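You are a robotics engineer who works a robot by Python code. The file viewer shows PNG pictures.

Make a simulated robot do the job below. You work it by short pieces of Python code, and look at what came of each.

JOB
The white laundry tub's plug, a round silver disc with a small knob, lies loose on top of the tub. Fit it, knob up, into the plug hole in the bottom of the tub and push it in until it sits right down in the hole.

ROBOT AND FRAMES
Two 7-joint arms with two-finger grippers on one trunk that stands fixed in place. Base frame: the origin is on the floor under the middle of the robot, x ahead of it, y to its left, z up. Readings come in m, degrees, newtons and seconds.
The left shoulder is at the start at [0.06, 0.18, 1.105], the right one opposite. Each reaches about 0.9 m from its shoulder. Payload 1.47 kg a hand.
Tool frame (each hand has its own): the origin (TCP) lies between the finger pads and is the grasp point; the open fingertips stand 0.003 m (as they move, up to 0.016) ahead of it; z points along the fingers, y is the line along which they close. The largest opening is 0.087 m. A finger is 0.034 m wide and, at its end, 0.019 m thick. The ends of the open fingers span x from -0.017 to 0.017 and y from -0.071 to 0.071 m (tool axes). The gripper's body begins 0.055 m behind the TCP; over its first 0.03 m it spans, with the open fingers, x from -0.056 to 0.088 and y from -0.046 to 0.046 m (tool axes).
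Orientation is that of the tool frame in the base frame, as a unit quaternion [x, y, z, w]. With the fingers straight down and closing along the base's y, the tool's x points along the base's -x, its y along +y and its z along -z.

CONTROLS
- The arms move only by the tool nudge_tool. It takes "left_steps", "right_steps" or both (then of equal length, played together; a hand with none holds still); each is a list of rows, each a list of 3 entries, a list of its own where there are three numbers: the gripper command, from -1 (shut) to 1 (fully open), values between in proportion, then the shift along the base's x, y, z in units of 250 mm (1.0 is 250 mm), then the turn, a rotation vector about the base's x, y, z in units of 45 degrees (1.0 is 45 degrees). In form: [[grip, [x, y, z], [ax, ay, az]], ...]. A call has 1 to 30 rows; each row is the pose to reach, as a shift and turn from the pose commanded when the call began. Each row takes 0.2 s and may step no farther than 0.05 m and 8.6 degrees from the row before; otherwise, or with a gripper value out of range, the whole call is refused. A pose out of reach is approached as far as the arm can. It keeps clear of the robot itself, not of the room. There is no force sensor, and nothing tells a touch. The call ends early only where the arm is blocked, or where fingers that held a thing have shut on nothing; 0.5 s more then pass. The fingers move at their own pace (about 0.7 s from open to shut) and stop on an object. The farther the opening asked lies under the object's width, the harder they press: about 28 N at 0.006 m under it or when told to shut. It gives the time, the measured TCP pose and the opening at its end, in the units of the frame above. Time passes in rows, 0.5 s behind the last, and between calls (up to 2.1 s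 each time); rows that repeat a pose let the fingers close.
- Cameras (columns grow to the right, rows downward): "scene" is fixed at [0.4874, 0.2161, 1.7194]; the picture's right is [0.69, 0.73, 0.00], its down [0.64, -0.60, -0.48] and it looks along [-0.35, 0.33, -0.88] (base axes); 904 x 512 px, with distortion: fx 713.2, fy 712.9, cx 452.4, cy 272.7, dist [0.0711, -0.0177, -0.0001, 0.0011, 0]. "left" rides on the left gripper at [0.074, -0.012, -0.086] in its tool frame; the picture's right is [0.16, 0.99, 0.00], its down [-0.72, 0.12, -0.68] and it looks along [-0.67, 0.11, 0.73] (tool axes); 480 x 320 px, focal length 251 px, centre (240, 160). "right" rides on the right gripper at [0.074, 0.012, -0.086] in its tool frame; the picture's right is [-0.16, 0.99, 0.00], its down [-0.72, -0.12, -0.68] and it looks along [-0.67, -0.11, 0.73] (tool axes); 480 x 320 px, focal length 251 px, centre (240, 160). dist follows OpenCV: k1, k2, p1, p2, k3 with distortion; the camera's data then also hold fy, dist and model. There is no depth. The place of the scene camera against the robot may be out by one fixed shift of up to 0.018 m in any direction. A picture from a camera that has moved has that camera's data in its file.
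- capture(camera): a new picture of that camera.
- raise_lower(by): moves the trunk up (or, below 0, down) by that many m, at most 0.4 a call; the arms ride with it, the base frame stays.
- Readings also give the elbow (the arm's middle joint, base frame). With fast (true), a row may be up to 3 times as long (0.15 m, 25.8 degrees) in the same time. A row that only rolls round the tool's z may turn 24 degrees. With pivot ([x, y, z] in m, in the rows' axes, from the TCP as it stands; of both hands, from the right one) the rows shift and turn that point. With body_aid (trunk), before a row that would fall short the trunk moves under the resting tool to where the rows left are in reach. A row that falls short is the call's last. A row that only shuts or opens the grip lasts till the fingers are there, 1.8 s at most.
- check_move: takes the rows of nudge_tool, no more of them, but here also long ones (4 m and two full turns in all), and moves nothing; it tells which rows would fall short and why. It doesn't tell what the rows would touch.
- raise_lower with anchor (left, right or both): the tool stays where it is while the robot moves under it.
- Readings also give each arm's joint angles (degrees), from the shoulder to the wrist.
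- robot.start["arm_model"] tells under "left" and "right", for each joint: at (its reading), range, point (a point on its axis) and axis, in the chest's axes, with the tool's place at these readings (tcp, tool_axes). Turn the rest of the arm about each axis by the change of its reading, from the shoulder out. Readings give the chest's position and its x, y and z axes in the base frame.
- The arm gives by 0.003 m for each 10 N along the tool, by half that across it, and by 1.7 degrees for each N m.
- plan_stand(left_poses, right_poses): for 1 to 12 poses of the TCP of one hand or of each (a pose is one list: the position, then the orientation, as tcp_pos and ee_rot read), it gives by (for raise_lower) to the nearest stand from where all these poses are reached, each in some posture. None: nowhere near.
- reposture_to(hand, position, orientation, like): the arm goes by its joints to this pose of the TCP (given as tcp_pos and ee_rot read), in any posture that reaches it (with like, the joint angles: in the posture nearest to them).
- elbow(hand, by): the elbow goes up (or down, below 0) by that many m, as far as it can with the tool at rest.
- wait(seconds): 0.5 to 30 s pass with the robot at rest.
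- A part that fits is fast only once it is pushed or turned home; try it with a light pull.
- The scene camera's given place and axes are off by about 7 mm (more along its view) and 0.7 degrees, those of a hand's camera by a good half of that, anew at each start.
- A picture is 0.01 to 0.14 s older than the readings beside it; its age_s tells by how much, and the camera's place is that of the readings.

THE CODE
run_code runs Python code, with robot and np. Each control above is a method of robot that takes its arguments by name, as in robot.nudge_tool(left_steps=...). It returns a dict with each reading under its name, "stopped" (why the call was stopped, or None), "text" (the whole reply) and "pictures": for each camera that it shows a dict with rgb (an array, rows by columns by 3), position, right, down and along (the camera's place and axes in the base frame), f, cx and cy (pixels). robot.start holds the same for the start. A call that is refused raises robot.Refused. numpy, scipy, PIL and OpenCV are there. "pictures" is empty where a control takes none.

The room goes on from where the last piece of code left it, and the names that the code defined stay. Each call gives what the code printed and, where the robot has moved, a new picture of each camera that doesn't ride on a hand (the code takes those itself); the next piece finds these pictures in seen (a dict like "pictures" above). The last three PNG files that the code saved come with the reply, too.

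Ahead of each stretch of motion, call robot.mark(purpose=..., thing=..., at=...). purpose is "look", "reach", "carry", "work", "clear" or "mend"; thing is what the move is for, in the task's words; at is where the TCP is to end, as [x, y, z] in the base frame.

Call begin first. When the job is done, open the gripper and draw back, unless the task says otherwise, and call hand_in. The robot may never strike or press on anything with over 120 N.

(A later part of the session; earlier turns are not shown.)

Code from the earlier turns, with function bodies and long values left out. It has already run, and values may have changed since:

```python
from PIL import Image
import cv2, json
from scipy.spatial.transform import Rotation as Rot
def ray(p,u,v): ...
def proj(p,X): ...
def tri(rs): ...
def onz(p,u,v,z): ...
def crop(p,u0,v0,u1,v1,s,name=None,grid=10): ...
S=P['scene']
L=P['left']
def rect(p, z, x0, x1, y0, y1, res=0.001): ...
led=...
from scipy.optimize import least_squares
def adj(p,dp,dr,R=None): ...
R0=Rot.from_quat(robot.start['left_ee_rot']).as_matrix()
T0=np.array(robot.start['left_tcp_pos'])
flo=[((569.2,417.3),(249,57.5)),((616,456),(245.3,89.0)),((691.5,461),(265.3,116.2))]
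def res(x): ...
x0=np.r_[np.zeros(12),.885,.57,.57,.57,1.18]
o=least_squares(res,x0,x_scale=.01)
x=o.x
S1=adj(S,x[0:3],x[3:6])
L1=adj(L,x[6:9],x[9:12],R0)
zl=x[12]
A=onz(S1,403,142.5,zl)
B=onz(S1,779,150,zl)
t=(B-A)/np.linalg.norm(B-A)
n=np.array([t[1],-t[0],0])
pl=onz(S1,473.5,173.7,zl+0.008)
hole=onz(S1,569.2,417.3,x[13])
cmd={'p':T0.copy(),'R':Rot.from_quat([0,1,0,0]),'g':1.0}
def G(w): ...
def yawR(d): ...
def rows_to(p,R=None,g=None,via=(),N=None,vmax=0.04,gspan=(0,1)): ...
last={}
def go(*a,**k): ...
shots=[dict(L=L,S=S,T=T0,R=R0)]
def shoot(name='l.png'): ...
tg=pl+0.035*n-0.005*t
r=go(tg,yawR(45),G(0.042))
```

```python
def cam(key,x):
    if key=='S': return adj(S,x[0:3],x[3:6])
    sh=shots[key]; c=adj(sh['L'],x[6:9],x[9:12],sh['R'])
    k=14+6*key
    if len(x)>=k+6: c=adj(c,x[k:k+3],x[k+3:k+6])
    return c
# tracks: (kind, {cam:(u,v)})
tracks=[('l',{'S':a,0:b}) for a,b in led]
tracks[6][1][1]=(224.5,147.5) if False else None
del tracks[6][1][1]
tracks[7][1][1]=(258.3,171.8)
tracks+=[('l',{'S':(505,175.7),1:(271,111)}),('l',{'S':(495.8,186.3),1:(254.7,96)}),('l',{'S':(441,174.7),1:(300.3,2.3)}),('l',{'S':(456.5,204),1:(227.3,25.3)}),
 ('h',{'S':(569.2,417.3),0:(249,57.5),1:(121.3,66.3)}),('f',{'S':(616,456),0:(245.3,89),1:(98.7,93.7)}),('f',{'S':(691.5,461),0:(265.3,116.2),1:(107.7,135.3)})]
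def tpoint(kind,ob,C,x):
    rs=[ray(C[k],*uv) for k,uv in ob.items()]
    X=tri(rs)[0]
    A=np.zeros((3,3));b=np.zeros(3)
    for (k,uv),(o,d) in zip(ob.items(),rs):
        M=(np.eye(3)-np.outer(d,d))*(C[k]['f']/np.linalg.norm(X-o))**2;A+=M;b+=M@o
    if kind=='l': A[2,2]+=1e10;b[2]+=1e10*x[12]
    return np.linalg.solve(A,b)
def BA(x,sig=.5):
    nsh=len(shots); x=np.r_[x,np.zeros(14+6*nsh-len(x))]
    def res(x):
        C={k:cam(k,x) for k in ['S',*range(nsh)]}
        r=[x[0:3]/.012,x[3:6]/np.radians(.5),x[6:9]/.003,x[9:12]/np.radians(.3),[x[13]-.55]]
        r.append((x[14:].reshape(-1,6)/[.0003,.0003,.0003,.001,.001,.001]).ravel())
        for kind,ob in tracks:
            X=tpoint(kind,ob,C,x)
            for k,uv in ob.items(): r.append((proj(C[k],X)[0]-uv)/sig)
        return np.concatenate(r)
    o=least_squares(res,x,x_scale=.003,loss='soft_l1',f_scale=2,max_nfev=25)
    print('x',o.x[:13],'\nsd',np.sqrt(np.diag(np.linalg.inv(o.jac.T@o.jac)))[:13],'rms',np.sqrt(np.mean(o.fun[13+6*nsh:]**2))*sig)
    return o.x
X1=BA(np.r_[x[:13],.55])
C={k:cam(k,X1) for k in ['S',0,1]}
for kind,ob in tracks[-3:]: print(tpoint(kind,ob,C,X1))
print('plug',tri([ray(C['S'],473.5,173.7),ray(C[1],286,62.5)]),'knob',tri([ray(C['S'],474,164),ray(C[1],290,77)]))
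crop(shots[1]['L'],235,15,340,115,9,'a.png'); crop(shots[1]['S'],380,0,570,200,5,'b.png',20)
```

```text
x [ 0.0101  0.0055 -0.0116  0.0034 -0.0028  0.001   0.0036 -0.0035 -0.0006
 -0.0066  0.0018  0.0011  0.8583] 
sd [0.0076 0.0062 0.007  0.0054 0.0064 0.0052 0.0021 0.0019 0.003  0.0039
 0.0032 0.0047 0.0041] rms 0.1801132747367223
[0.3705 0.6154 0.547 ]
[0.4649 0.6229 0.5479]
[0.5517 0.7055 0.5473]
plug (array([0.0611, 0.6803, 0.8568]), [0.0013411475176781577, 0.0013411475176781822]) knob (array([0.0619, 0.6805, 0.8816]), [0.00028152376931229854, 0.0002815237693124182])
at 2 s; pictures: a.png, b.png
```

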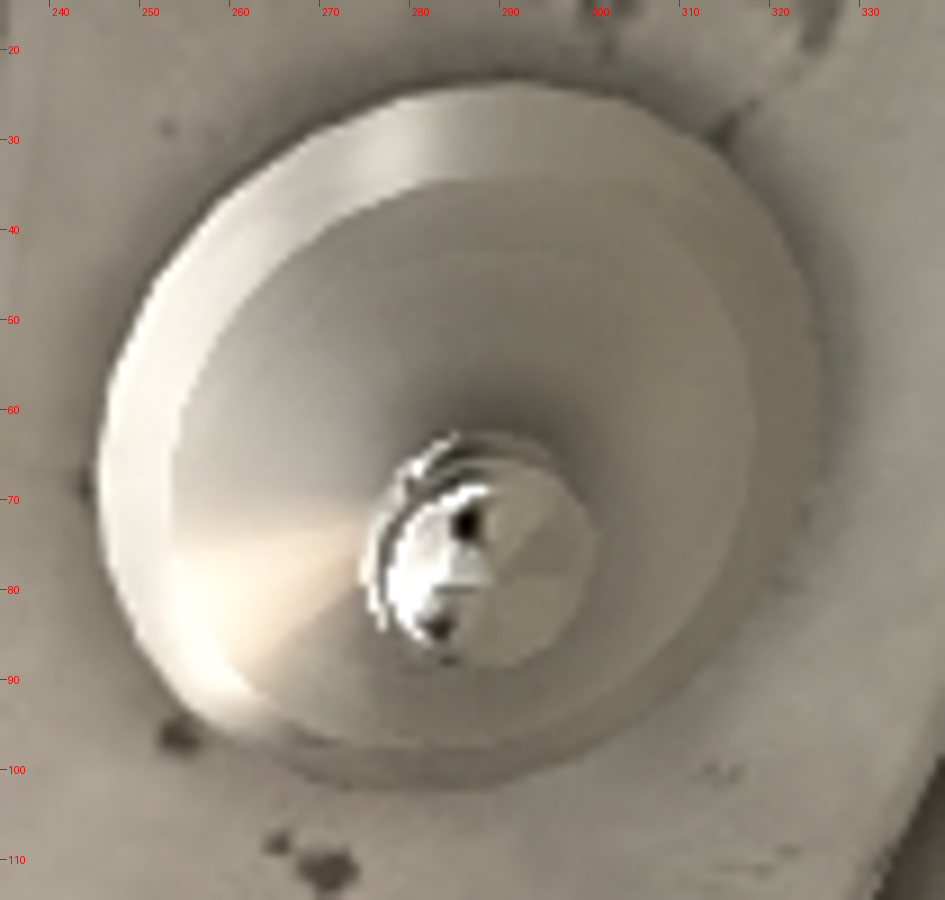

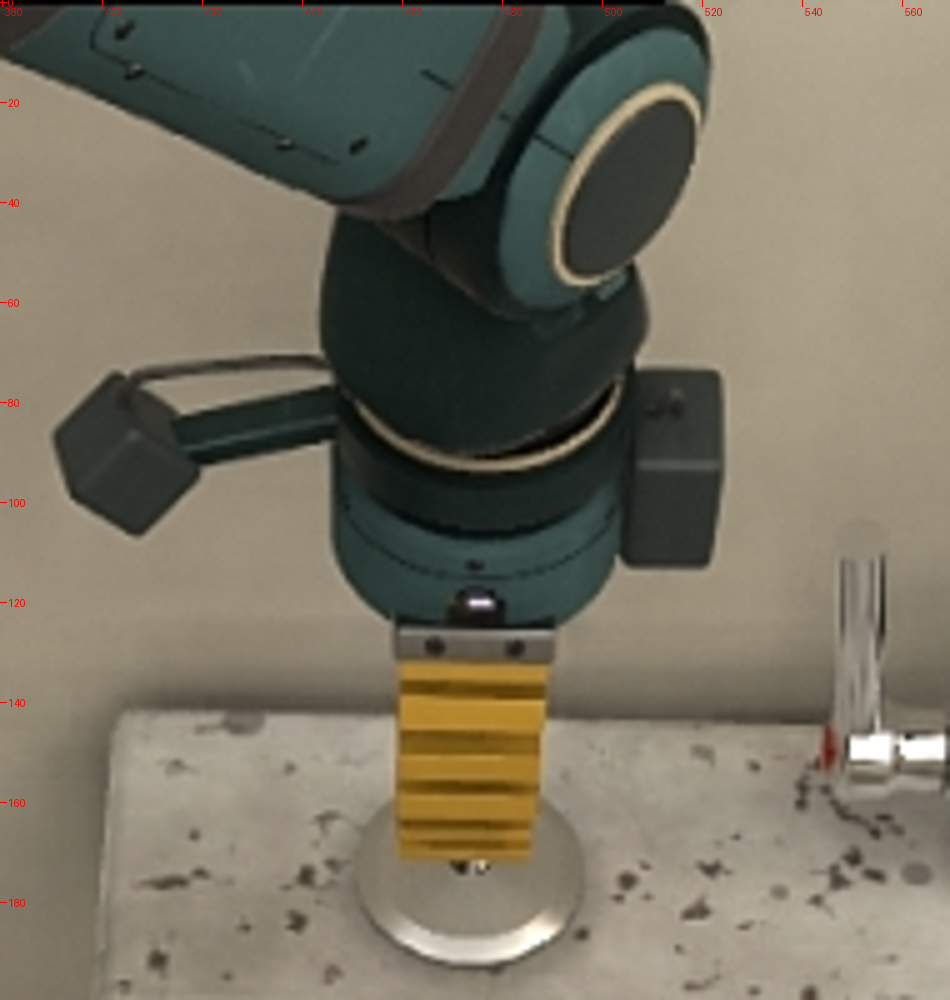

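```python
def gray(p): 
    return cv2.cvtColor(p['rgb'],cv2.COLOR_RGB2GRAY).astype(np.float32)
def patch(c,g,X,h,res):
    a=np.arange(-h,h+1)*res; U,V=np.meshgrid(a,a); pts=X+np.stack([U.ravel(),V.ravel(),0*U.ravel()],1)
    if ((pts-c['position'])@c['along']).min()<0.02: return None
    uv=proj(c,pts).astype(np.float32).reshape(U.shape+(2,))
    if uv[...,0].min()<1 or uv[...,1].min()<1 or uv[...,0].max()>g.shape[1]-2 or uv[...,1].max()>g.shape[0]-2: return None
    return cv2.remap(g,uv[...,0],uv[...,1],cv2.INTER_CUBIC)
gS=gray(S); dog=cv2.GaussianBlur(gS,(0,0),3)-cv2.GaussianBlur(gS,(0,0),1)
from scipy.ndimage import maximum_filter
vv,uu=np.nonzero((dog==maximum_filter(dog,9))&(dog>8))
seeds=[]
for u,v in zip(uu,vv):
    if 408<u<775 and 150<v<200 and not(448<u<499 and v<196) and not(540<u<680 and v<165) and not(570<u<612 and v<190) and not(622<u<668): seeds.append(('l',u,v))
    if 430<u<715 and 330<v<505 and np.hypot(u-569,v-417)>38: seeds.append(('f',u,v))
auto={}
def automatch(k,x,zf=.547,thr=.8):
    cS=cam('S',x); c=cam(k,x); g=gray(c); cnt=0
    for kind,u,v in seeds:
        X=onz(cS,float(u),float(v),x[12] if kind=='l' else zf); res=.0005 if kind=='l' else .0007
        a=patch(cS,gS,X,18,res); b=patch(c,g,X,26,res)
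        if a is None or b is None: continue
        fa=np.linalg.norm(X-cS['position'])/cS['f']/res; fb=(X-c['position'])@c['along']/c['f']/res
        if fa>fb: b=cv2.GaussianBlur(b,(0,0),.6*np.sqrt(fa*fa-fb*fb)+.01)
        else: a=cv2.GaussianBlur(a,(0,0),.6*np.sqrt(fb*fb-fa*fa)+.01)
        m=cv2.matchTemplate(b,a,cv2.TM_CCOEFF_NORMED); i,j=np.unravel_index(m.argmax(),m.shape)
        if m[i,j]<thr or min(i,j)==0 or max(i,j)==16: continue
        dj=.5*(m[i,j-1]-m[i,j+1])/(m[i,j-1]-2*m[i,j]+m[i,j+1]); di=.5*(m[i-1,j]-m[i+1,j])/(m[i-1,j]-2*m[i,j]+m[i+1,j])
        uv=proj(c,X+np.array([j+dj-8,i+di-8,0])*res)[0]
        auto.setdefault((kind,u,v),{'S':(float(u),float(v))})[k]=tuple(uv); cnt+=1
    print('shot',k,'matches',cnt)
manual=list(tracks)
for k in (0,1): automatch(k,X1)
tracks=[manual[-3]]+[(k[0],ob) for k,ob in auto.items()]
print(len(tracks),sum(k=='l' for k,_ in tracks))
X1=BA(X1,.3)
crop(shots[1]['L'],80,85,220,265,6,'a.png'); crop(shots[1]['L'],275,100,435,280,6,'b.png'); crop(shots[1]['S'],445,110,505,180,14,'c.png',5)
```

```text
shot 0 matches 139
shot 1 matches 66
159 42
x [ 0.0094  0.0058 -0.0113  0.0038 -0.0039  0.0002  0.0032 -0.0029 -0.0006
 -0.0066  0.0022  0.0008  0.8573] 
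sd [0.0043 0.003  0.0039 0.002  0.0041 0.0045 0.0012 0.0012 0.003  0.0023
 0.0017 0.0044 0.0032] rms 0.06610064417970568
at 2 s; pictures: a.png, b.png, c.png
```

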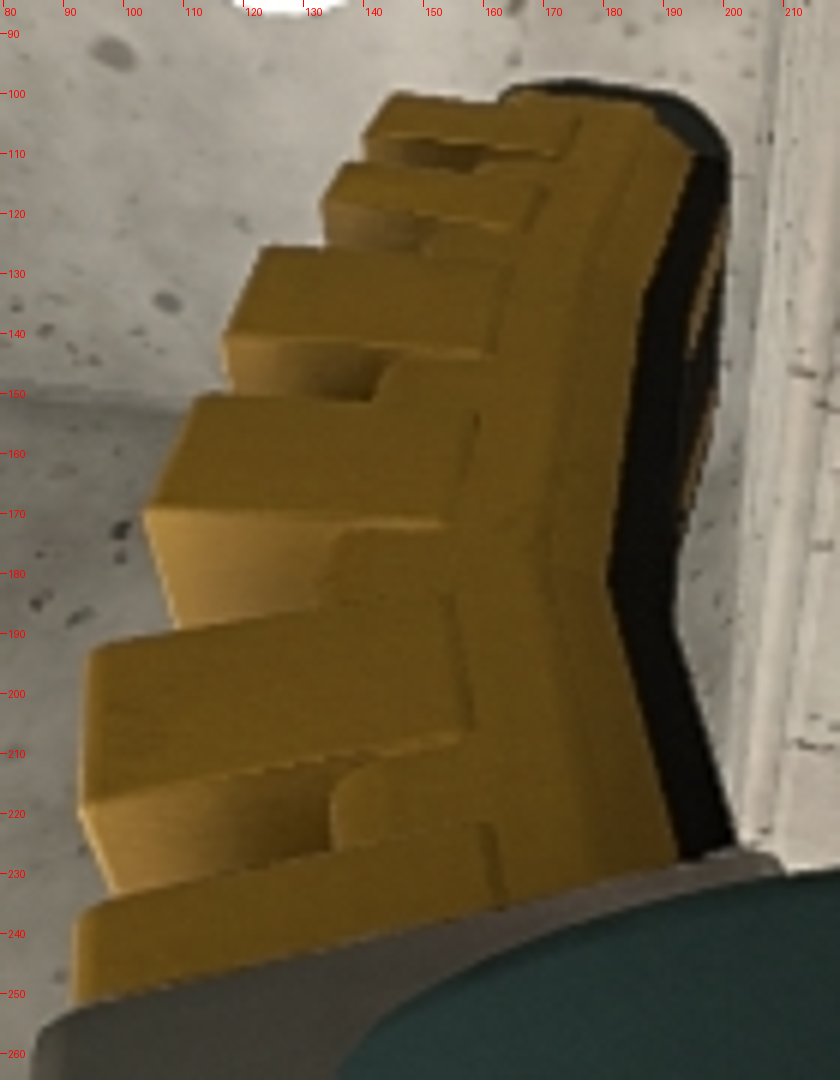

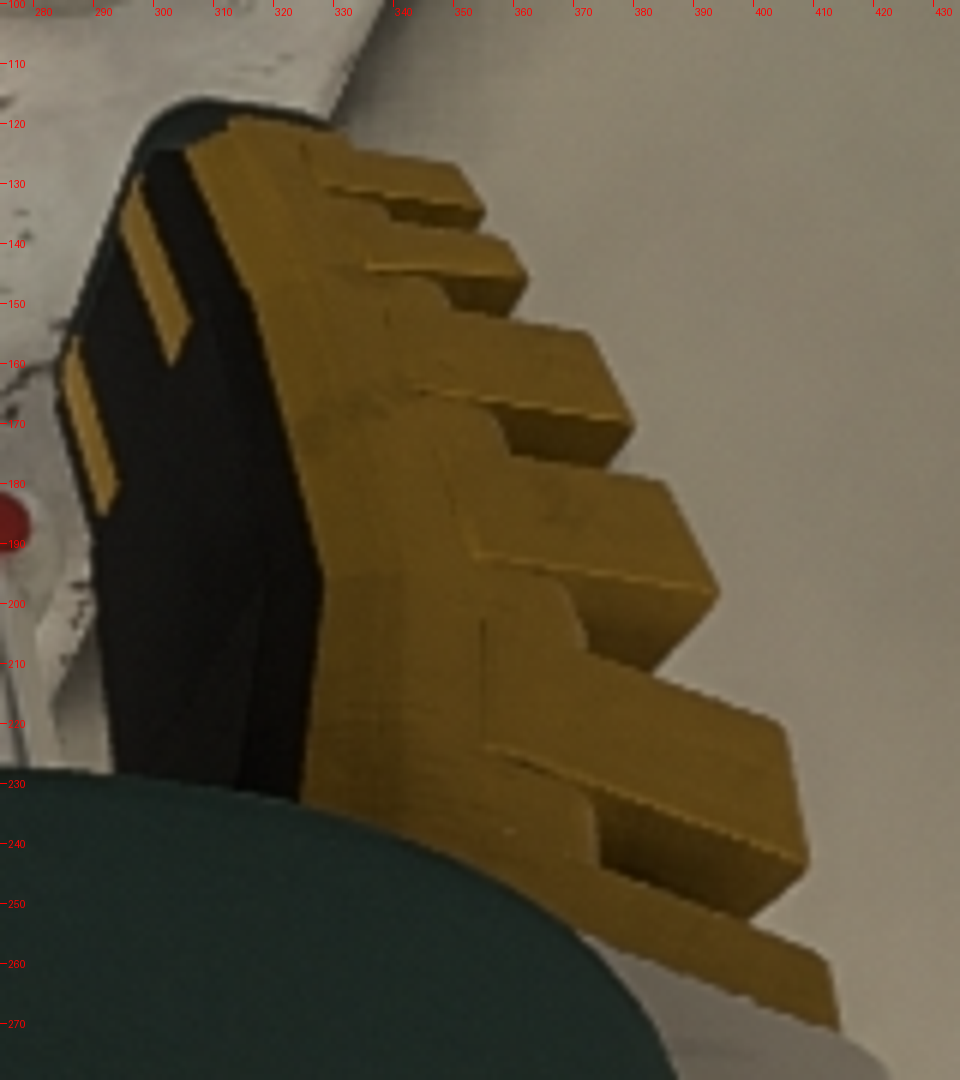

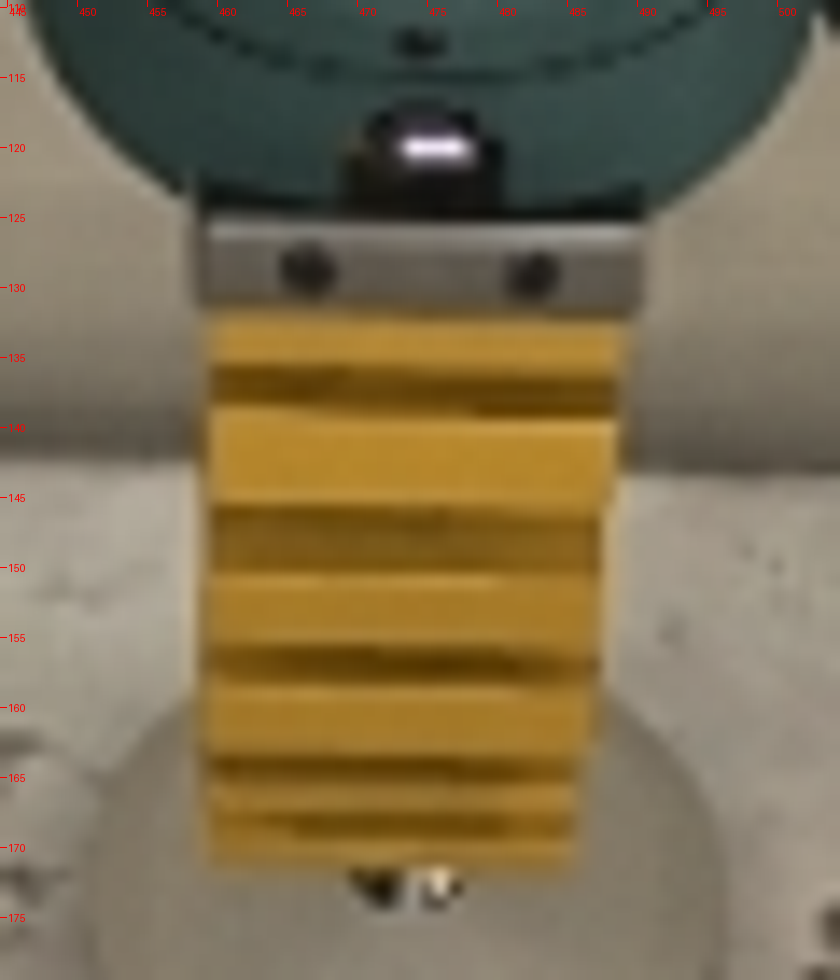

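```python
def cp(u0,v0,s): return lambda X,Y:(u0+X/s-.5,v0+Y/s-.5)
fa=cp(80,85,6); fb=cp(275,100,6); fc=cp(445,110,14)
ribs=[(1,fa(395,91),fb(458,163),fc(207,868),fc(575,874)),(1,fa(362,137),fb(486,211),None,None),(1,fa(346,161),fb(507,239),None,None),(1,fa(322,203),fb(529,279),None,None),
(1,fa(263,245),fb(589,332),fc(203,755),fc(597,760)),(1,fa(222,335),fb(635,424),fc(203,687),fc(603,691)),(1,fa(195,395),fb(665,481),fc(203,645),fc(603,650)),(1,fa(143,510),fb(720,592),fc(203,572),fc(608,577)),
(1,fa(88,650),fb(784,721),fc(206,503),fc(614,510)),(1,fa(78,810),fb(810,864),fc(207,410),fc(620,420)),(1,fa(73,912),fb(828,956),fc(208,365),fc(622,374))]
def ribres(C,x,show=False):
    r=[]
    for k,*uvs in ribs:
        sh=shots[k]; T,R=sh['T'],sh['R']; rs=[];ob=[]
        for uv,c,m in zip(uvs,[C[k],C[k],C['S'],C['S']],[(1,1,1),(1,-1,1),(1,1,1),(-1,1,1)]):
            if uv is None: continue
            o,d=ray(c,*uv); m=np.array(m); rs.append((m*(R.T@(o-T)),m*(R.T@d))); ob.append((uv,c,m))
        A=np.zeros((3,3));b=np.zeros(3)
        for (o,d),(uv,c,m) in zip(rs,ob):
            M=(np.eye(3)-np.outer(d,d))*(c['f']/np.linalg.norm(o))**2;A+=M;b+=M@o
        X=np.linalg.solve(A,b); e=np.concatenate([proj(c,T+R@(m*X))[0]-uv for uv,c,m in ob]); r.append(e/.8)
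        if show: print(X,e.round(1))
    return np.concatenate(r)
def BA(x,sig=.25):
    nsh=len(shots); x=np.r_[x,np.zeros(14+6*nsh-len(x))]
    keys=['S',*range(nsh)]; N=len(tracks)
    idx={k:np.array([i for i,(_,ob) in enumerate(tracks) if k in ob],int) for k in keys}
    UV={k:np.array([tracks[i][1][k] for i in idx[k]]) for k in keys}
    C0={k:cam(k,0*x) for k in keys}; axes=lambda c:np.array([c['right'],c['down'],c['along']])
    D={k:np.array([ray(C0[k],*uv)[1] for uv in UV[k]])@np.linalg.inv(axes(C0[k])) for k in keys if len(idx[k])}
    isl=np.array([k=='l' for k,_ in tracks]); Cx={k:cam(k,x) for k in keys}; Xi=np.array([tpoint(k,ob,Cx,x) for k,ob in tracks])
    def res(x):
        C={k:cam(k,x) for k in keys}
        r=[x[0:3]/.012,x[3:6]/np.radians(.5),x[6:9]/.003,x[9:12]/np.radians(.3),[x[13]-.55]]
        r.append((x[14:].reshape(-1,6)/[.0003,.0003,.0003,.001,.001,.001]).ravel())
        A=np.zeros((N,3,3));b=np.zeros((N,3))
        for k in D:
            d=D[k]@axes(C[k]); o=C[k]['position']; w=(C[k]['f']/((Xi[idx[k]]-o)@C[k]['along']))**2
            M=(np.eye(3)-d[:,:,None]*d[:,None,:])*w[:,None,None]; A[idx[k]]+=M; b[idx[k]]+=M@o
        A[isl,2,2]+=1e10;b[isl,2]+=1e10*x[12]
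        X=np.linalg.solve(A,b[...,None])[...,0]
        for k in D: r.append(((proj(C[k],X[idx[k]])-UV[k])/sig).ravel())
        r.append(ribres(C,x))
        return np.concatenate(r)
    o=least_squares(res,x,x_scale=.003,loss='soft_l1',f_scale=2,max_nfev=40)
    print('x',o.x[:13],'\nsd',np.sqrt(np.diag(np.linalg.inv(o.jac.T@o.jac)))[:13],'rms',np.sqrt(np.mean(o.fun[13+6*nsh:]**2))*sig); print(o.x[14:].reshape(-1,6))
    return o.x
X1=BA(X1); C={k:cam(k,X1) for k in ['S',0,1]}; ribres(C,X1,True)
print('hole',tpoint(*tracks[0],C,X1))
pa=cp(235,15,9); ps=cp(435,135,11)
def fitcirc(obs,z0):
    X=np.mean([onz(c,*uv,z0) for c,uv in obs],0)
    o=least_squares(lambda q:[np.linalg.norm(onz(c,*uv,q[2])[:2]-q[:2])-q[3] for c,uv in obs],np.r_[X,.02],x_scale=.01); return o.x,np.abs(o.fun).max()
outer=[(C[1],pa(*a)) for a in [(510,81),(720,150),(826,370),(760,610),(600,755),(430,792),(200,715),(98,470),(160,270),(330,128)]]+[(C['S'],ps(*a)) for a in [(430,220),(682,430),(430,640),(177,430),(250,575),(615,575),(610,285)]]
inner=[(C[1],pa(*a)) for a in [(500,177),(757,410),(440,745),(170,480),(230,300),(350,203),(250,690)]]+[(C['S'],ps(*a)) for a in [(430,574),(300,535),(560,535)]]
print('outer',fitcirc(outer,.86)); print('inner',fitcirc(inner,.865))
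print('knob',fitcirc([(C[1],pa(*a)) for a in [(598,545),(500,668),(570,630),(570,480),(500,457),(380,570)]]+[(C['S'],ps(*a)) for a in [(362,330),(510,330),(436,268),(436,388)]],.88))
print('apex',tri([ray(C[1],*pa(495,583)),ray(C['S'],*ps(436,315))]))
```

```text
x [ 0.0096  0.0022 -0.0114  0.0048 -0.0036 -0.0052  0.0018 -0.0042 -0.0006
 -0.0077  0.0024  0.006   0.8573] 
sd [0.0024 0.0018 0.0036 0.0016 0.0025 0.0021 0.0005 0.0004 0.003  0.0017
 0.0014 0.0023 0.0031] rms 0.06468828515302871
[[ 0.      0.0001  0.0001  0.0002 -0.0002 -0.0003]
 [ 0.0001 -0.0001 -0.0001 -0.0002  0.0002  0.0001]]
[ 0.017  -0.0465  0.0077] [-0.4  0.2 -0.4 -0.1 -0.3 -0.   0.3  0.1]
[ 0.0169 -0.047   0.0018] [ 0.   0.   0.  -0.1]
[ 0.0175 -0.0468 -0.0023] [ 0.   0.2  0.  -0.2]
[ 0.0169 -0.0472 -0.0062] [ 0.  -0.1 -0.   0.1]
[ 0.0175 -0.049  -0.0122] [-0.1 -0.  -0.1 -0.1 -0.1 -0.2 -0.1  0.1]
[ 0.0175 -0.0483 -0.0211] [-0.1  0.2 -0.  -0.3 -0.1 -0.2 -0.1  0.1]
[ 0.0176 -0.0479 -0.0262] [-0.   0.1 -0.1 -0.1 -0.  -0.1  0.1  0.2]
[ 0.0177 -0.0472 -0.035 ] [ 0.3  0.1  0.2  0.1 -0.   0.1  0.2  0.3]
[ 0.0176 -0.0465 -0.0437] [-0.  -0.4 -0.1  0.3 -0.  -0.   0.1  0.1]
[ 0.0176 -0.0435 -0.052 ] [ 0.3 -0.3  0.2  0.3  0.   0.1  0.   0. ]
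[ 0.0175 -0.042  -0.0565] [-0.  -0.3  0.1  0.   0.2 -0.1 -0.  -0.2]
hole [0.373  0.6151 0.545 ]
outer (array([0.0649, 0.6814, 0.8601, 0.0343]), np.float64(0.000625275874628288))
inner (array([0.065 , 0.6795, 0.8661, 0.0271]), np.float64(0.0007399091303240193))
knob (array([0.0649, 0.6813, 0.8811, 0.0098]), np.float64(0.00042103619785153687))
apex (array([0.0649, 0.6814, 0.8838]), [0.00020740568863602263, 0.00020740568863581105])
at 2 s; pictures: none, as the robot has not moved
```

```python
pl=np.array([0.0649,0.6814,0.86]); zl=X1[12]
A=onz(C['S'],403,142.5,zl);B=onz(C['S'],779,150,zl); t=(B-A)/np.linalg.norm(B-A); n=np.array([t[1],-t[0],0]); print(t,(A-pl)@n)
for u,v in [(170,349.5),(385,354)]:
    W=onz(C['S'],u,v,0); print('wall foot',W,(W-pl)@n)
print('lever',(tri([ray(C['S'],551.5,107),ray(C[0],462,1)])[0]-pl)@t)
T=shots[1]['T']; print('wrist cap',onz(C['S'],505,36,T[2]+.1924)-T, onz(C['S'],521,12,T[2]+.1924)-T)
print(tri([ray(C['S'],637.5,203),ray(C[0],322,182)]))
```

```text
[0.7102 0.704  0.    ] -0.0557970020106121
wall foot [-0.5084  0.1977  0.    ] -0.06005401314495299
wall foot [-0.1209  0.584   0.    ] -0.06162317408698557
lever 0.09629373592134549
wrist cap [0.0357 0.0026 0.1924] [0.023  0.0395 0.1924]
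(array([0.3179, 0.6764, 1.057 ]), [0.0007765348513651073, 0.000776534851365111])
at 2 s; pictures: none, as the robot has not moved
```

```python
tg=np.array([0.0654,0.6812,0.922])
robot.mark(purpose='reach',thing='plug',at=[float(v) for v in tg])
r=go(tg,g=G(0.034),via=[tg+[0.003,-0.003,0.035]],vmax=0.025,gspan=(0,.5))
l,s=shoot()
```

```text
stopped: None | cmd [0.0654 0.6812 0.922 ] {'time_s': 3.8, 'left_tcp_pos': [0.0662, 0.68, 0.9222], 'left_ee_rot': [-0.383, 0.924, -0.002, 0.0], 'left_opening': 0.036, 'left_joint angles': [72.7, 21.8, -20.9, 101.4, 12.8, 38.8, -54.4], 'left_elbow': [0.0966, 0.4424, 1.3535], "left joints allow a turn about the tool's z of": [150.0, -260.0], 'chest position': [0.0289, 0.0005, 1.1042]}
shot 2
at 4 s; pictures: scene, l.png
```

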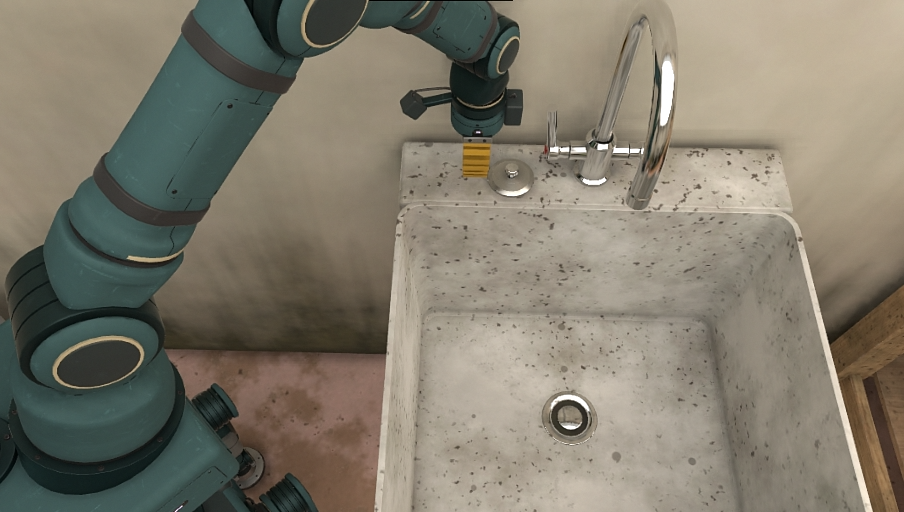

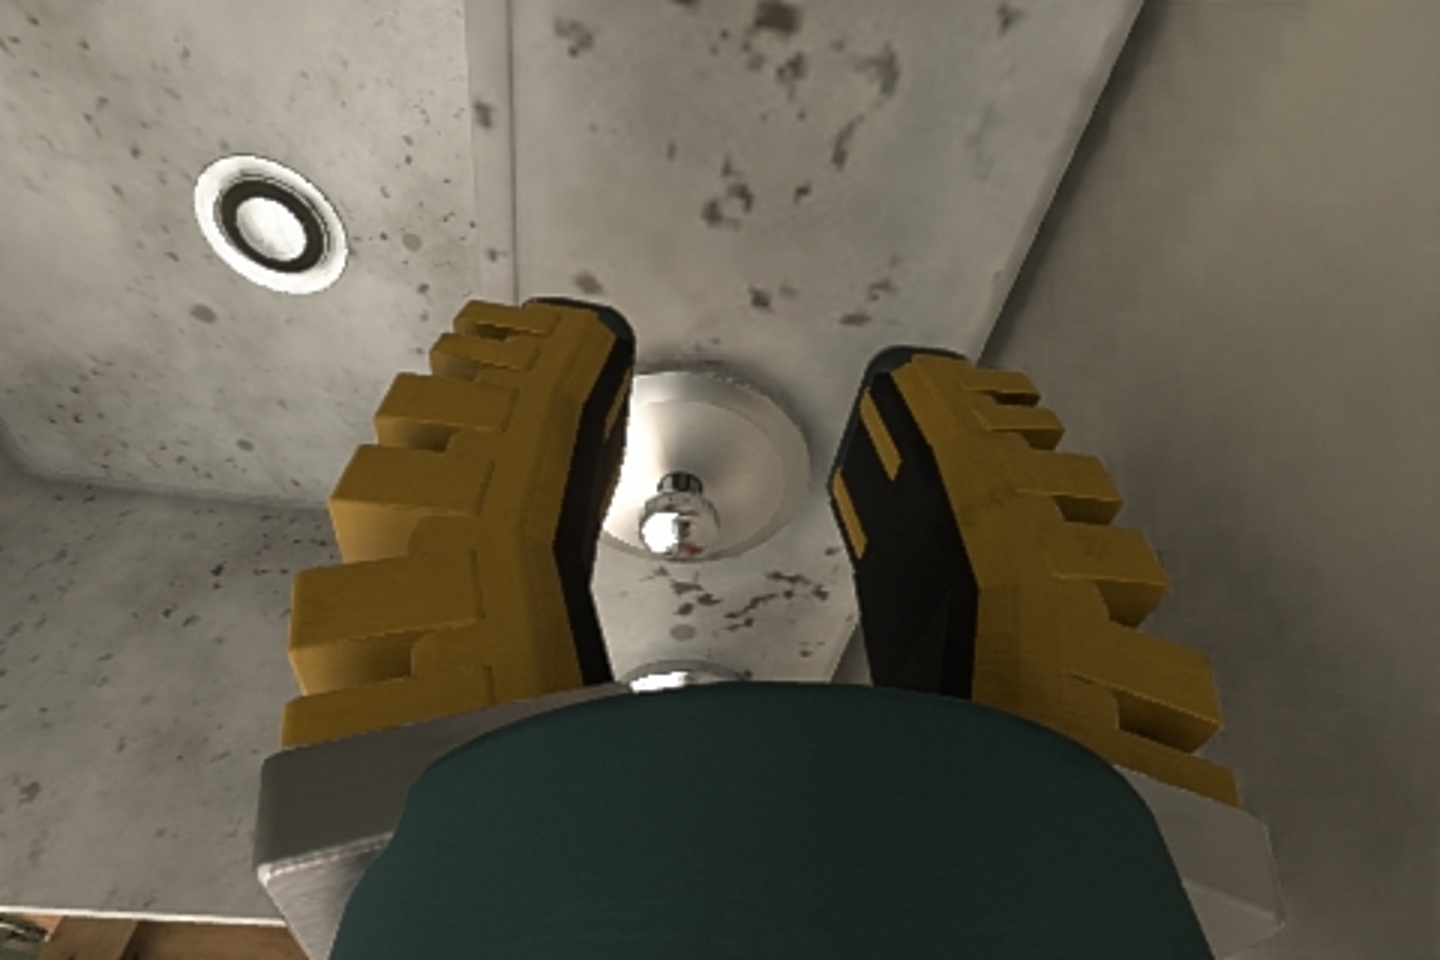

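```python
l2=robot.capture(camera='left')['pictures']['left']; s2=robot.capture(camera='scene')['pictures']['scene']
print(np.abs(gray(s2)-gray(shots[2]['S']))[150:200,485:540].mean(),np.abs(gray(s2)-gray(shots[2]['S']))[150:200,700:755].mean())
automatch(2,X1,.545)
tracks=[manual[-3]]+[(k[0],ob) for k,ob in auto.items()]
X1=BA(X1); C={k:cam(k,X1) for k in ['S',0,1,2]}
crop(l2,190,110,290,235,8,'a.png'); crop(s2,450,85,630,205,8,'b.png'); crop(shots[1]['L'],225,165,305,235,12,'c.png')
```

```text
0.8530909 0.84727275
shot 2 matches 47
x [ 0.0072  0.0031 -0.0118  0.0042 -0.005  -0.0065  0.0022 -0.0032 -0.0007
 -0.0067  0.0018  0.0072  0.8581] 
sd [0.0023 0.0015 0.0034 0.0015 0.0024 0.002  0.0005 0.0005 0.003  0.0016
 0.0014 0.0022 0.003 ] rms 0.06610526547194524
[[ 0.      0.     -0.      0.0001 -0.001  -0.0002]
 [ 0.001  -0.0002 -0.     -0.0002 -0.0002 -0.0002]
 [-0.001   0.0001  0.0001 -0.0004  0.0011  0.0002]]
at 4 s; pictures: a.png, b.png, c.png
```

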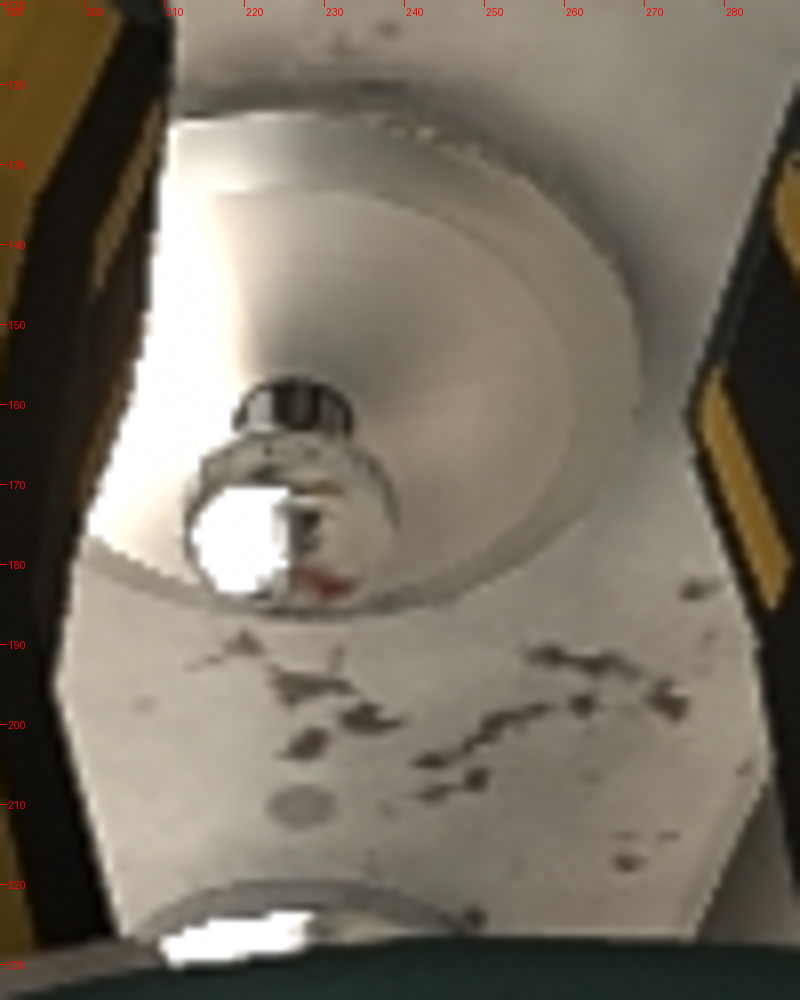

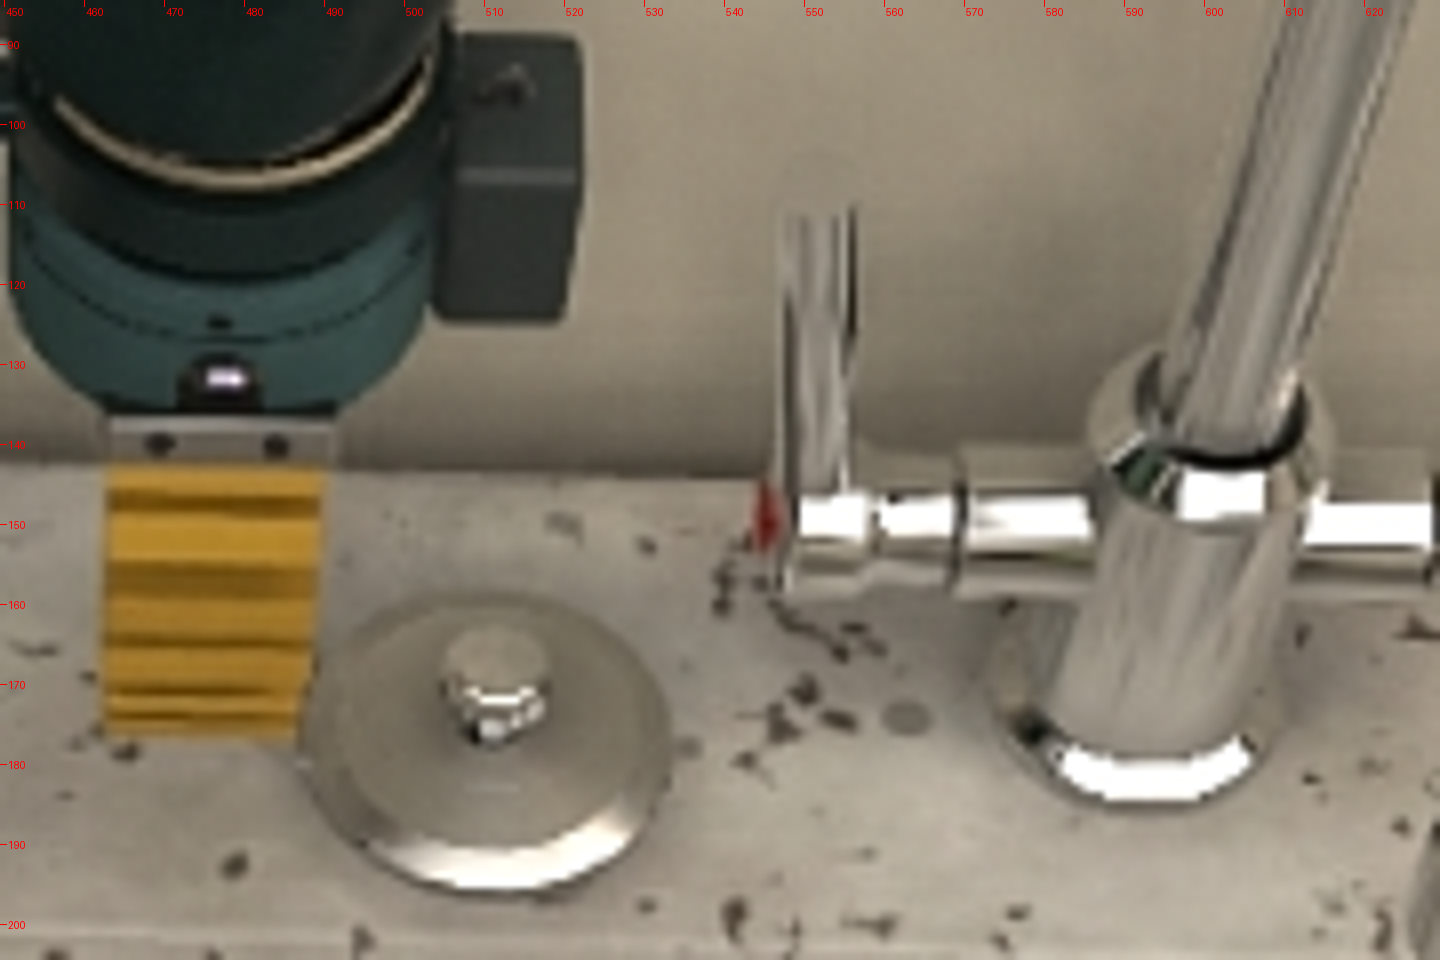

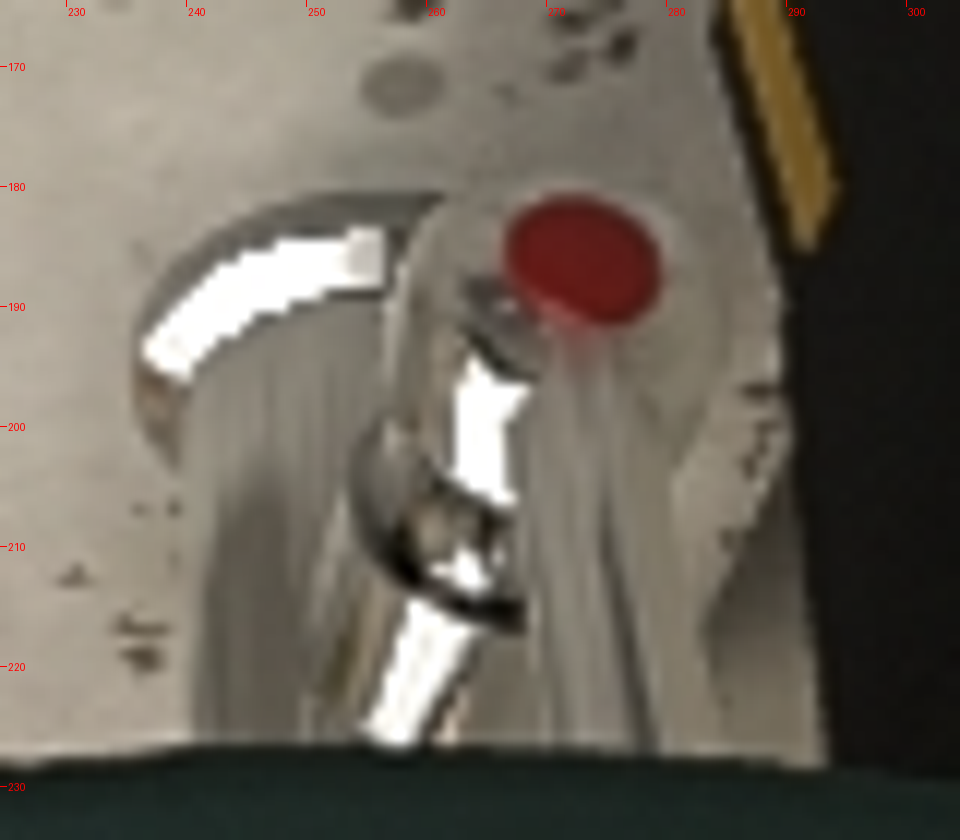

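```python
import inspect
def pose(k,x):
    sh=shots[k]; j=14+6*k; M=Rot.from_rotvec(x[j+3:j+6]).as_matrix(); o=sh['L']['position']
    return o+x[j:j+3]+M@(sh['T']-o), M@sh['R']
for k in range(3): print(shots[k]['R'].T@(shots[k]['L']['position']-shots[k]['T']),shots[k]['R'].T@shots[k]['L']['along'],shots[k]['R'].T@shots[k]['L']['right'])
# tool pose from camera data (more digits)
axes=lambda c:np.array([c['right'],c['down'],c['along']]).T
Mc=Rot.from_matrix([s_['R'].T@axes(s_['L']) for s_ in shots]).mean().as_matrix()
def fixR(s_): s_['R']=Rot.from_matrix(axes(s_['L'])@Mc.T).as_matrix()
for s_ in shots: fixR(s_)
def ribres(C,x,show=False):
    r=[]
    for k,*uvs in ribs:
        T,R=pose(k,x); rs=[];ob=[]
        for uv,c,m in zip(uvs,[C[k],C[k],C['S'],C['S']],[(1,1,1),(1,-1,1),(1,1,1),(-1,1,1)]):
            if uv is None: continue
            o,d=ray(c,*uv); m=np.array(m); rs.append((m*(R.T@(o-T)),m*(R.T@d))); ob.append((uv,c,m))
        A=np.zeros((3,3));b=np.zeros(3)
        for (o,d),(uv,c,m) in zip(rs,ob):
            M=(np.eye(3)-np.outer(d,d))*(c['f']/np.linalg.norm(o))**2;A+=M;b+=M@o
        X=np.linalg.solve(A,b); e=np.concatenate([proj(c,T+R@(m*X))[0]-uv for uv,c,m in ob]); r.append(e/.8)
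        if show: print(X,e.round(1))
    return np.concatenate(r)
def BA(x,sig=.25):
    nsh=len(shots); x=np.r_[x,np.zeros(14+6*nsh-len(x))]
    keys=['S',*range(nsh)]; N=len(tracks)
    idx={k:np.array([i for i,(_,ob) in enumerate(tracks) if k in ob],int) for k in keys}
    UV={k:np.array([tracks[i][1][k] for i in idx[k]]) for k in keys}
    C0={k:cam(k,0*x) for k in keys}
    D={k:np.array([ray(C0[k],*uv)[1] for uv in UV[k]])@np.linalg.inv(axes(C0[k]).T) for k in keys if len(idx[k])}
    isl=np.array([k=='l' for k,_ in tracks]); Cx={k:cam(k,x) for k in keys}; Xi=np.array([tpoint(k,ob,Cx,x) for k,ob in tracks])
    def res(x):
        C={k:cam(k,x) for k in keys}
        r=[x[0:3]/.012,x[3:6]/np.radians(.5),x[6:9]/.003,x[9:12]/np.radians(.3),[x[13]-.55]]
        r.append((x[14:].reshape(-1,6)/[.0007,.0007,.0007,.001,.001,.001]).ravel())
        A=np.zeros((N,3,3));b=np.zeros((N,3))
        for k in D:
            d=D[k]@axes(C[k]).T; o=C[k]['position']; w=(C[k]['f']/((Xi[idx[k]]-o)@C[k]['along']))**2
            M=(np.eye(3)-d[:,:,None]*d[:,None,:])*w[:,None,None]; A[idx[k]]+=M; b[idx[k]]+=M@o
        A[isl,2,2]+=1e10;b[isl,2]+=1e10*x[12]
        X=np.linalg.solve(A,b[...,None])[...,0]
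        for k in D: r.append(((proj(C[k],X[idx[k]])-UV[k])/sig).ravel())
        r.append(ribres(C,x))
        return np.concatenate(r)
    o=least_squares(res,x,x_scale=.003,loss='soft_l1',f_scale=2,max_nfev=40)
    print('x',o.x[:13],'\nsd',np.sqrt(np.diag(np.linalg.inv(o.jac.T@o.jac)))[:13],'rms',np.sqrt(np.mean(o.fun[13+6*nsh:]**2))*sig); print(o.x[14:].reshape(-1,6))
    return o.x
X1=BA(X1); C={k:cam(k,X1) for k in ['S',0,1,2]}
qa=cp(190,110,8); qs=cp(450,85,8); qc=cp(225,165,12)
o_=fitcirc([(C[2],qa(*a)) for a in [(180,118),(320,108),(480,140),(590,230),(641,370),(590,510),(470,592),(320,620),(180,600),(90,555)]]+[(C['S'],qs(*a)) for a in [(490,590),(672,745),(490,897),(303,740),(360,845),(620,850)]],.86); print('outer',o_)
print('inner',fitcirc([(C[2],qa(*a)) for a in [(320,186),(220,195),(480,245),(573,400),(500,545),(150,570)]]+[(C['S'],qs(*a)) for a in [(490,848),(390,822),(595,815)]],.866))
print('knob',fitcirc([(C[2],qa(*a)) for a in [(186,530),(399,530),(290,462),(290,608)]]+[(C['S'],qs(*a)) for a in [(441,668),(549,668),(495,624),(495,710)]],.88))
p2=o_[0][:3]
def onaxis(c,uv,ctr,r):
    o,d=ray(c,*uv); a=d[:2]@d[:2]; b=d[:2]@(o-ctr)[:2]; cc=(o-ctr)[:2]@(o-ctr)[:2]-r*r; s=(-b-np.sqrt(max(0,b*b-a*cc)))/a; return o+s*d
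print('stem r',np.linalg.norm(onz(C[2],*qa(233,420),.871)-onz(C[2],*qa(354,420),.871))/2,'stem base',onaxis(C[2],qa(295,376),p2,.0057),'knob low',onaxis(C[2],qa(293,431),p2,.009))
tn=lambda X:np.array([(X-p2)@t,(X-p2)@n,X[2]])
red=tri([ray(C['S'],*qs(765,518)),ray(C[1],*qc(582,260))]); print('red',tn(red[0]),red[1])
top=tri([ray(C['S'],551.7,107),ray(C[0],462,1)]); print('lever top',tn(top[0]),top[1])
print('tapbase',tn(onz(C['S'],591,170,X1[12])))
T,R=pose(2,X1); print('tcp',T,tn(T))
for nm,uv in [('box top front',(582,178)),('box top back',(580,36)),('box bot front',(565,323))]:
    o,d=ray(C['S'],*qs(*uv)); o=R.T@(o-T); d=R.T@d; print(nm,[ (o+d*(y-o[1])/d[1]) for y in ((-.014,) if 'front' in nm else (.014,))])
```

```text
[ 0.0732 -0.0135 -0.0871] [-0.6705  0.1058  0.7344] [0.158  0.9874 0.0019]
[ 0.0745 -0.0112 -0.0879] [-0.6711  0.1081  0.7335] [0.1592 0.9873 0.0003]
[ 0.0728 -0.0129 -0.0858] [-0.6714  0.1079  0.7333] [0.1596 0.9872 0.0011]
x [ 0.0087  0.0023 -0.0117  0.0047 -0.0046 -0.006   0.0016 -0.0042 -0.0007
 -0.0076  0.002   0.0067  0.858 ] 
sd [0.0026 0.002  0.0039 0.0016 0.0026 0.0022 0.0005 0.0003 0.003  0.0016
 0.0014 0.0022 0.0032] rms 0.06501234377897239
[[ 0.0003  0.0003 -0.0001  0.0001 -0.0007 -0.0003]
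 [ 0.0008 -0.0003  0.     -0.0002 -0.0001  0.    ]
 [-0.0015 -0.      0.0001 -0.0002  0.0008  0.0002]]
outer (array([0.1096, 0.7147, 0.8645, 0.0338]), np.float64(0.0020050753565925214))
inner (array([0.1097, 0.7141, 0.8688, 0.0273]), np.float64(0.001945276232107402))
knob (array([0.1088, 0.7144, 0.885 , 0.0095]), np.float64(0.0006647365487614174))
stem r 0.005685211476696013 stem base [0.1056 0.7107 0.8695] knob low [0.1033 0.7083 0.8804]
red [ 0.0445 -0.0159  0.9083] [5.022762816806004e-05, 5.022762816800108e-05]
lever top [ 0.0417 -0.0134  0.9966] [0.0006387700868153495, 0.0006387700868155287]
tapbase [ 0.1179 -0.0195  0.858 ]
tcp [0.0646 0.68   0.9222] [-0.0565 -0.007   0.9222]
box top front [array([-0.0577, -0.014 , -0.0965])]
box top back [array([-0.0579,  0.014 , -0.0981])]
box bot front [array([-0.0582, -0.014 , -0.0625])]
at 4 s; pictures: none, as the robot has not moved
```

```python
c0=np.array([0.0738,-0.0122,-0.0863])
def fixT(s_,cp_=None):
    if 'Traw' not in s_: s_['Traw']=s_['T'].copy(); s_['Praw']=s_['L']['position'].copy()
    est=[s_['Traw'],s_['Praw']-s_['R']@c0]+([np.array(cp_)] if cp_ is not None else [])
    s_['T']=np.mean(est,0); s_['L']=dict(s_['L'],position=s_['T']+s_['R']@c0); print(np.array(est))
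for s_,c_ in zip(shots,[None,[0.0899,0.6518,0.985],[0.0654,0.6812,0.922]]): fixT(s_,c_)
X1=BA(X1); C={k:cam(k,X1) for k in ['S',0,1,2]}
print([pose(k,X1)[0] for k in range(3)])
print('old knob',tri([ray(C[1],*pa(495,583)),ray(C['S'],*ps(436,315))]))
print('new knob',fitcirc([(C[2],qa(*a)) for a in [(186,530),(399,530),(290,462),(290,608)]]+[(C['S'],qs(*a)) for a in [(441,668),(549,668),(495,624),(495,710)]],.88))
from PIL import ImageDraw
def overlay(c,rgb,box,s,circles,name=None):
    im=crop(dict(rgb=rgb),*box,s); d=ImageDraw.Draw(im); a=np.linspace(0,2*np.pi,49)
    for ci in circles:
        ctr,r=ci[:2]; M=ci[2] if len(ci)>2 else np.eye(3)
        uv=proj(c,np.array(ctr)+r*np.stack([np.cos(a),np.sin(a),0*a],1)@M.T); uv=(uv-box[:2]+.5)*s
        for x,y in uv: d.ellipse([x-1,y-1,x+1,y+1],fill=(0,255,0))
    if name: im.save(name)
    return im
# rim as a short cylinder: near-side lower edge z0, far-side upper edge z1
obs=[(1,C[1],pa(*a)) for a in [(510,81),(720,150),(826,370),(760,610),(600,755),(430,792),(200,715),(98,470),(160,270),(330,128)]]+[(1,C['S'],ps(*a)) for a in [(430,220),(682,430),(430,640),(177,430),(250,575),(615,575),(610,285)]]
obs+=[(2,C[2],qa(*a)) for a in [(180,118),(320,108),(480,140),(590,230),(641,370),(590,510),(470,592),(320,620),(180,600),(90,555)]]+[(2,C['S'],qs(*a)) for a in [(490,590),(672,745),(490,893),(303,740),(360,845),(620,850)]]
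for kk in (1,2):
    for cc in (C[kk],C['S']):
        pts=np.array([onz(c,*uv,.861)[:2] for k,c,uv in obs if k==kk and c is cc])
        o=least_squares(lambda q:np.linalg.norm(pts-q[:2],axis=1)-q[2],np.r_[pts.mean(0),.03]); print(kk,o.x,o.fun*1000)
prof=[(.861,.0343),(.866,.027),(.870,.0057),(.879,.0097),(.883,.0097)]
overlay(C[2],l2['rgb'],(190,110,290,200),9,[((.1095,.7150,z),r) for z,r in prof],'a.png')
overlay(C['S'],s2['rgb'],(480,150,545,205),14,[((.1095,.7150,z),r) for z,r in prof],'b.png')
```

```text
[[0.1868 0.5619 1.1725]
 [0.1873 0.5604 1.1732]]
[[0.0887 0.6514 0.9841]
 [0.0874 0.6518 0.9857]
 [0.0899 0.6518 0.985 ]]
[[0.0662 0.68   0.9222]
 [0.0674 0.6803 0.9218]
 [0.0654 0.6812 0.922 ]]
x [ 0.0072  0.0042 -0.0129  0.0047 -0.0048 -0.0055  0.002  -0.0031 -0.0007
 -0.0076  0.002   0.0062  0.8581] 
sd [0.0025 0.002  0.0039 0.0015 0.0025 0.0022 0.0005 0.0003 0.003  0.0016
 0.0014 0.0022 0.0032] rms 0.06490418211978372
[[ 0.0002 -0.0002 -0.0003 -0.0003 -0.0006 -0.0003]
 [-0.      0.0002  0.0005 -0.0003 -0.      0.0001]
 [-0.0002  0.     -0.0002  0.0001  0.0007  0.0002]]
[array([0.1873, 0.5609, 1.1727]), array([0.0886, 0.6518, 0.9855]), array([0.0661, 0.6805, 0.9218])]
old knob (array([0.0651, 0.6818, 0.8845]), [0.00020720699413279402, 0.0002072069941329941])
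new knob (array([0.1078, 0.7151, 0.8851, 0.0095]), np.float64(0.0006631264634975112))
1 [0.0651 0.6819 0.0342] [-0.1525  0.1771 -0.1344  0.0853  0.4292 -0.5008 -0.0685  0.1304  0.3972
 -0.363 ]
1 [0.0653 0.6817 0.034 ] [ 0.3779 -0.4178  0.4286 -0.4077  0.0033 -0.0205  0.0361]
2 [0.1102 0.7195 0.0341] [ 0.1384 -0.184   0.585  -0.1753 -0.5875  0.0272  0.3168  0.2561  0.1531
 -0.5298]
2 [0.1069 0.7162 0.0337] [ 0.1483 -0.1432  0.3163 -0.0949 -0.1455 -0.081 ]
at 4 s; pictures: a.png, b.png
```

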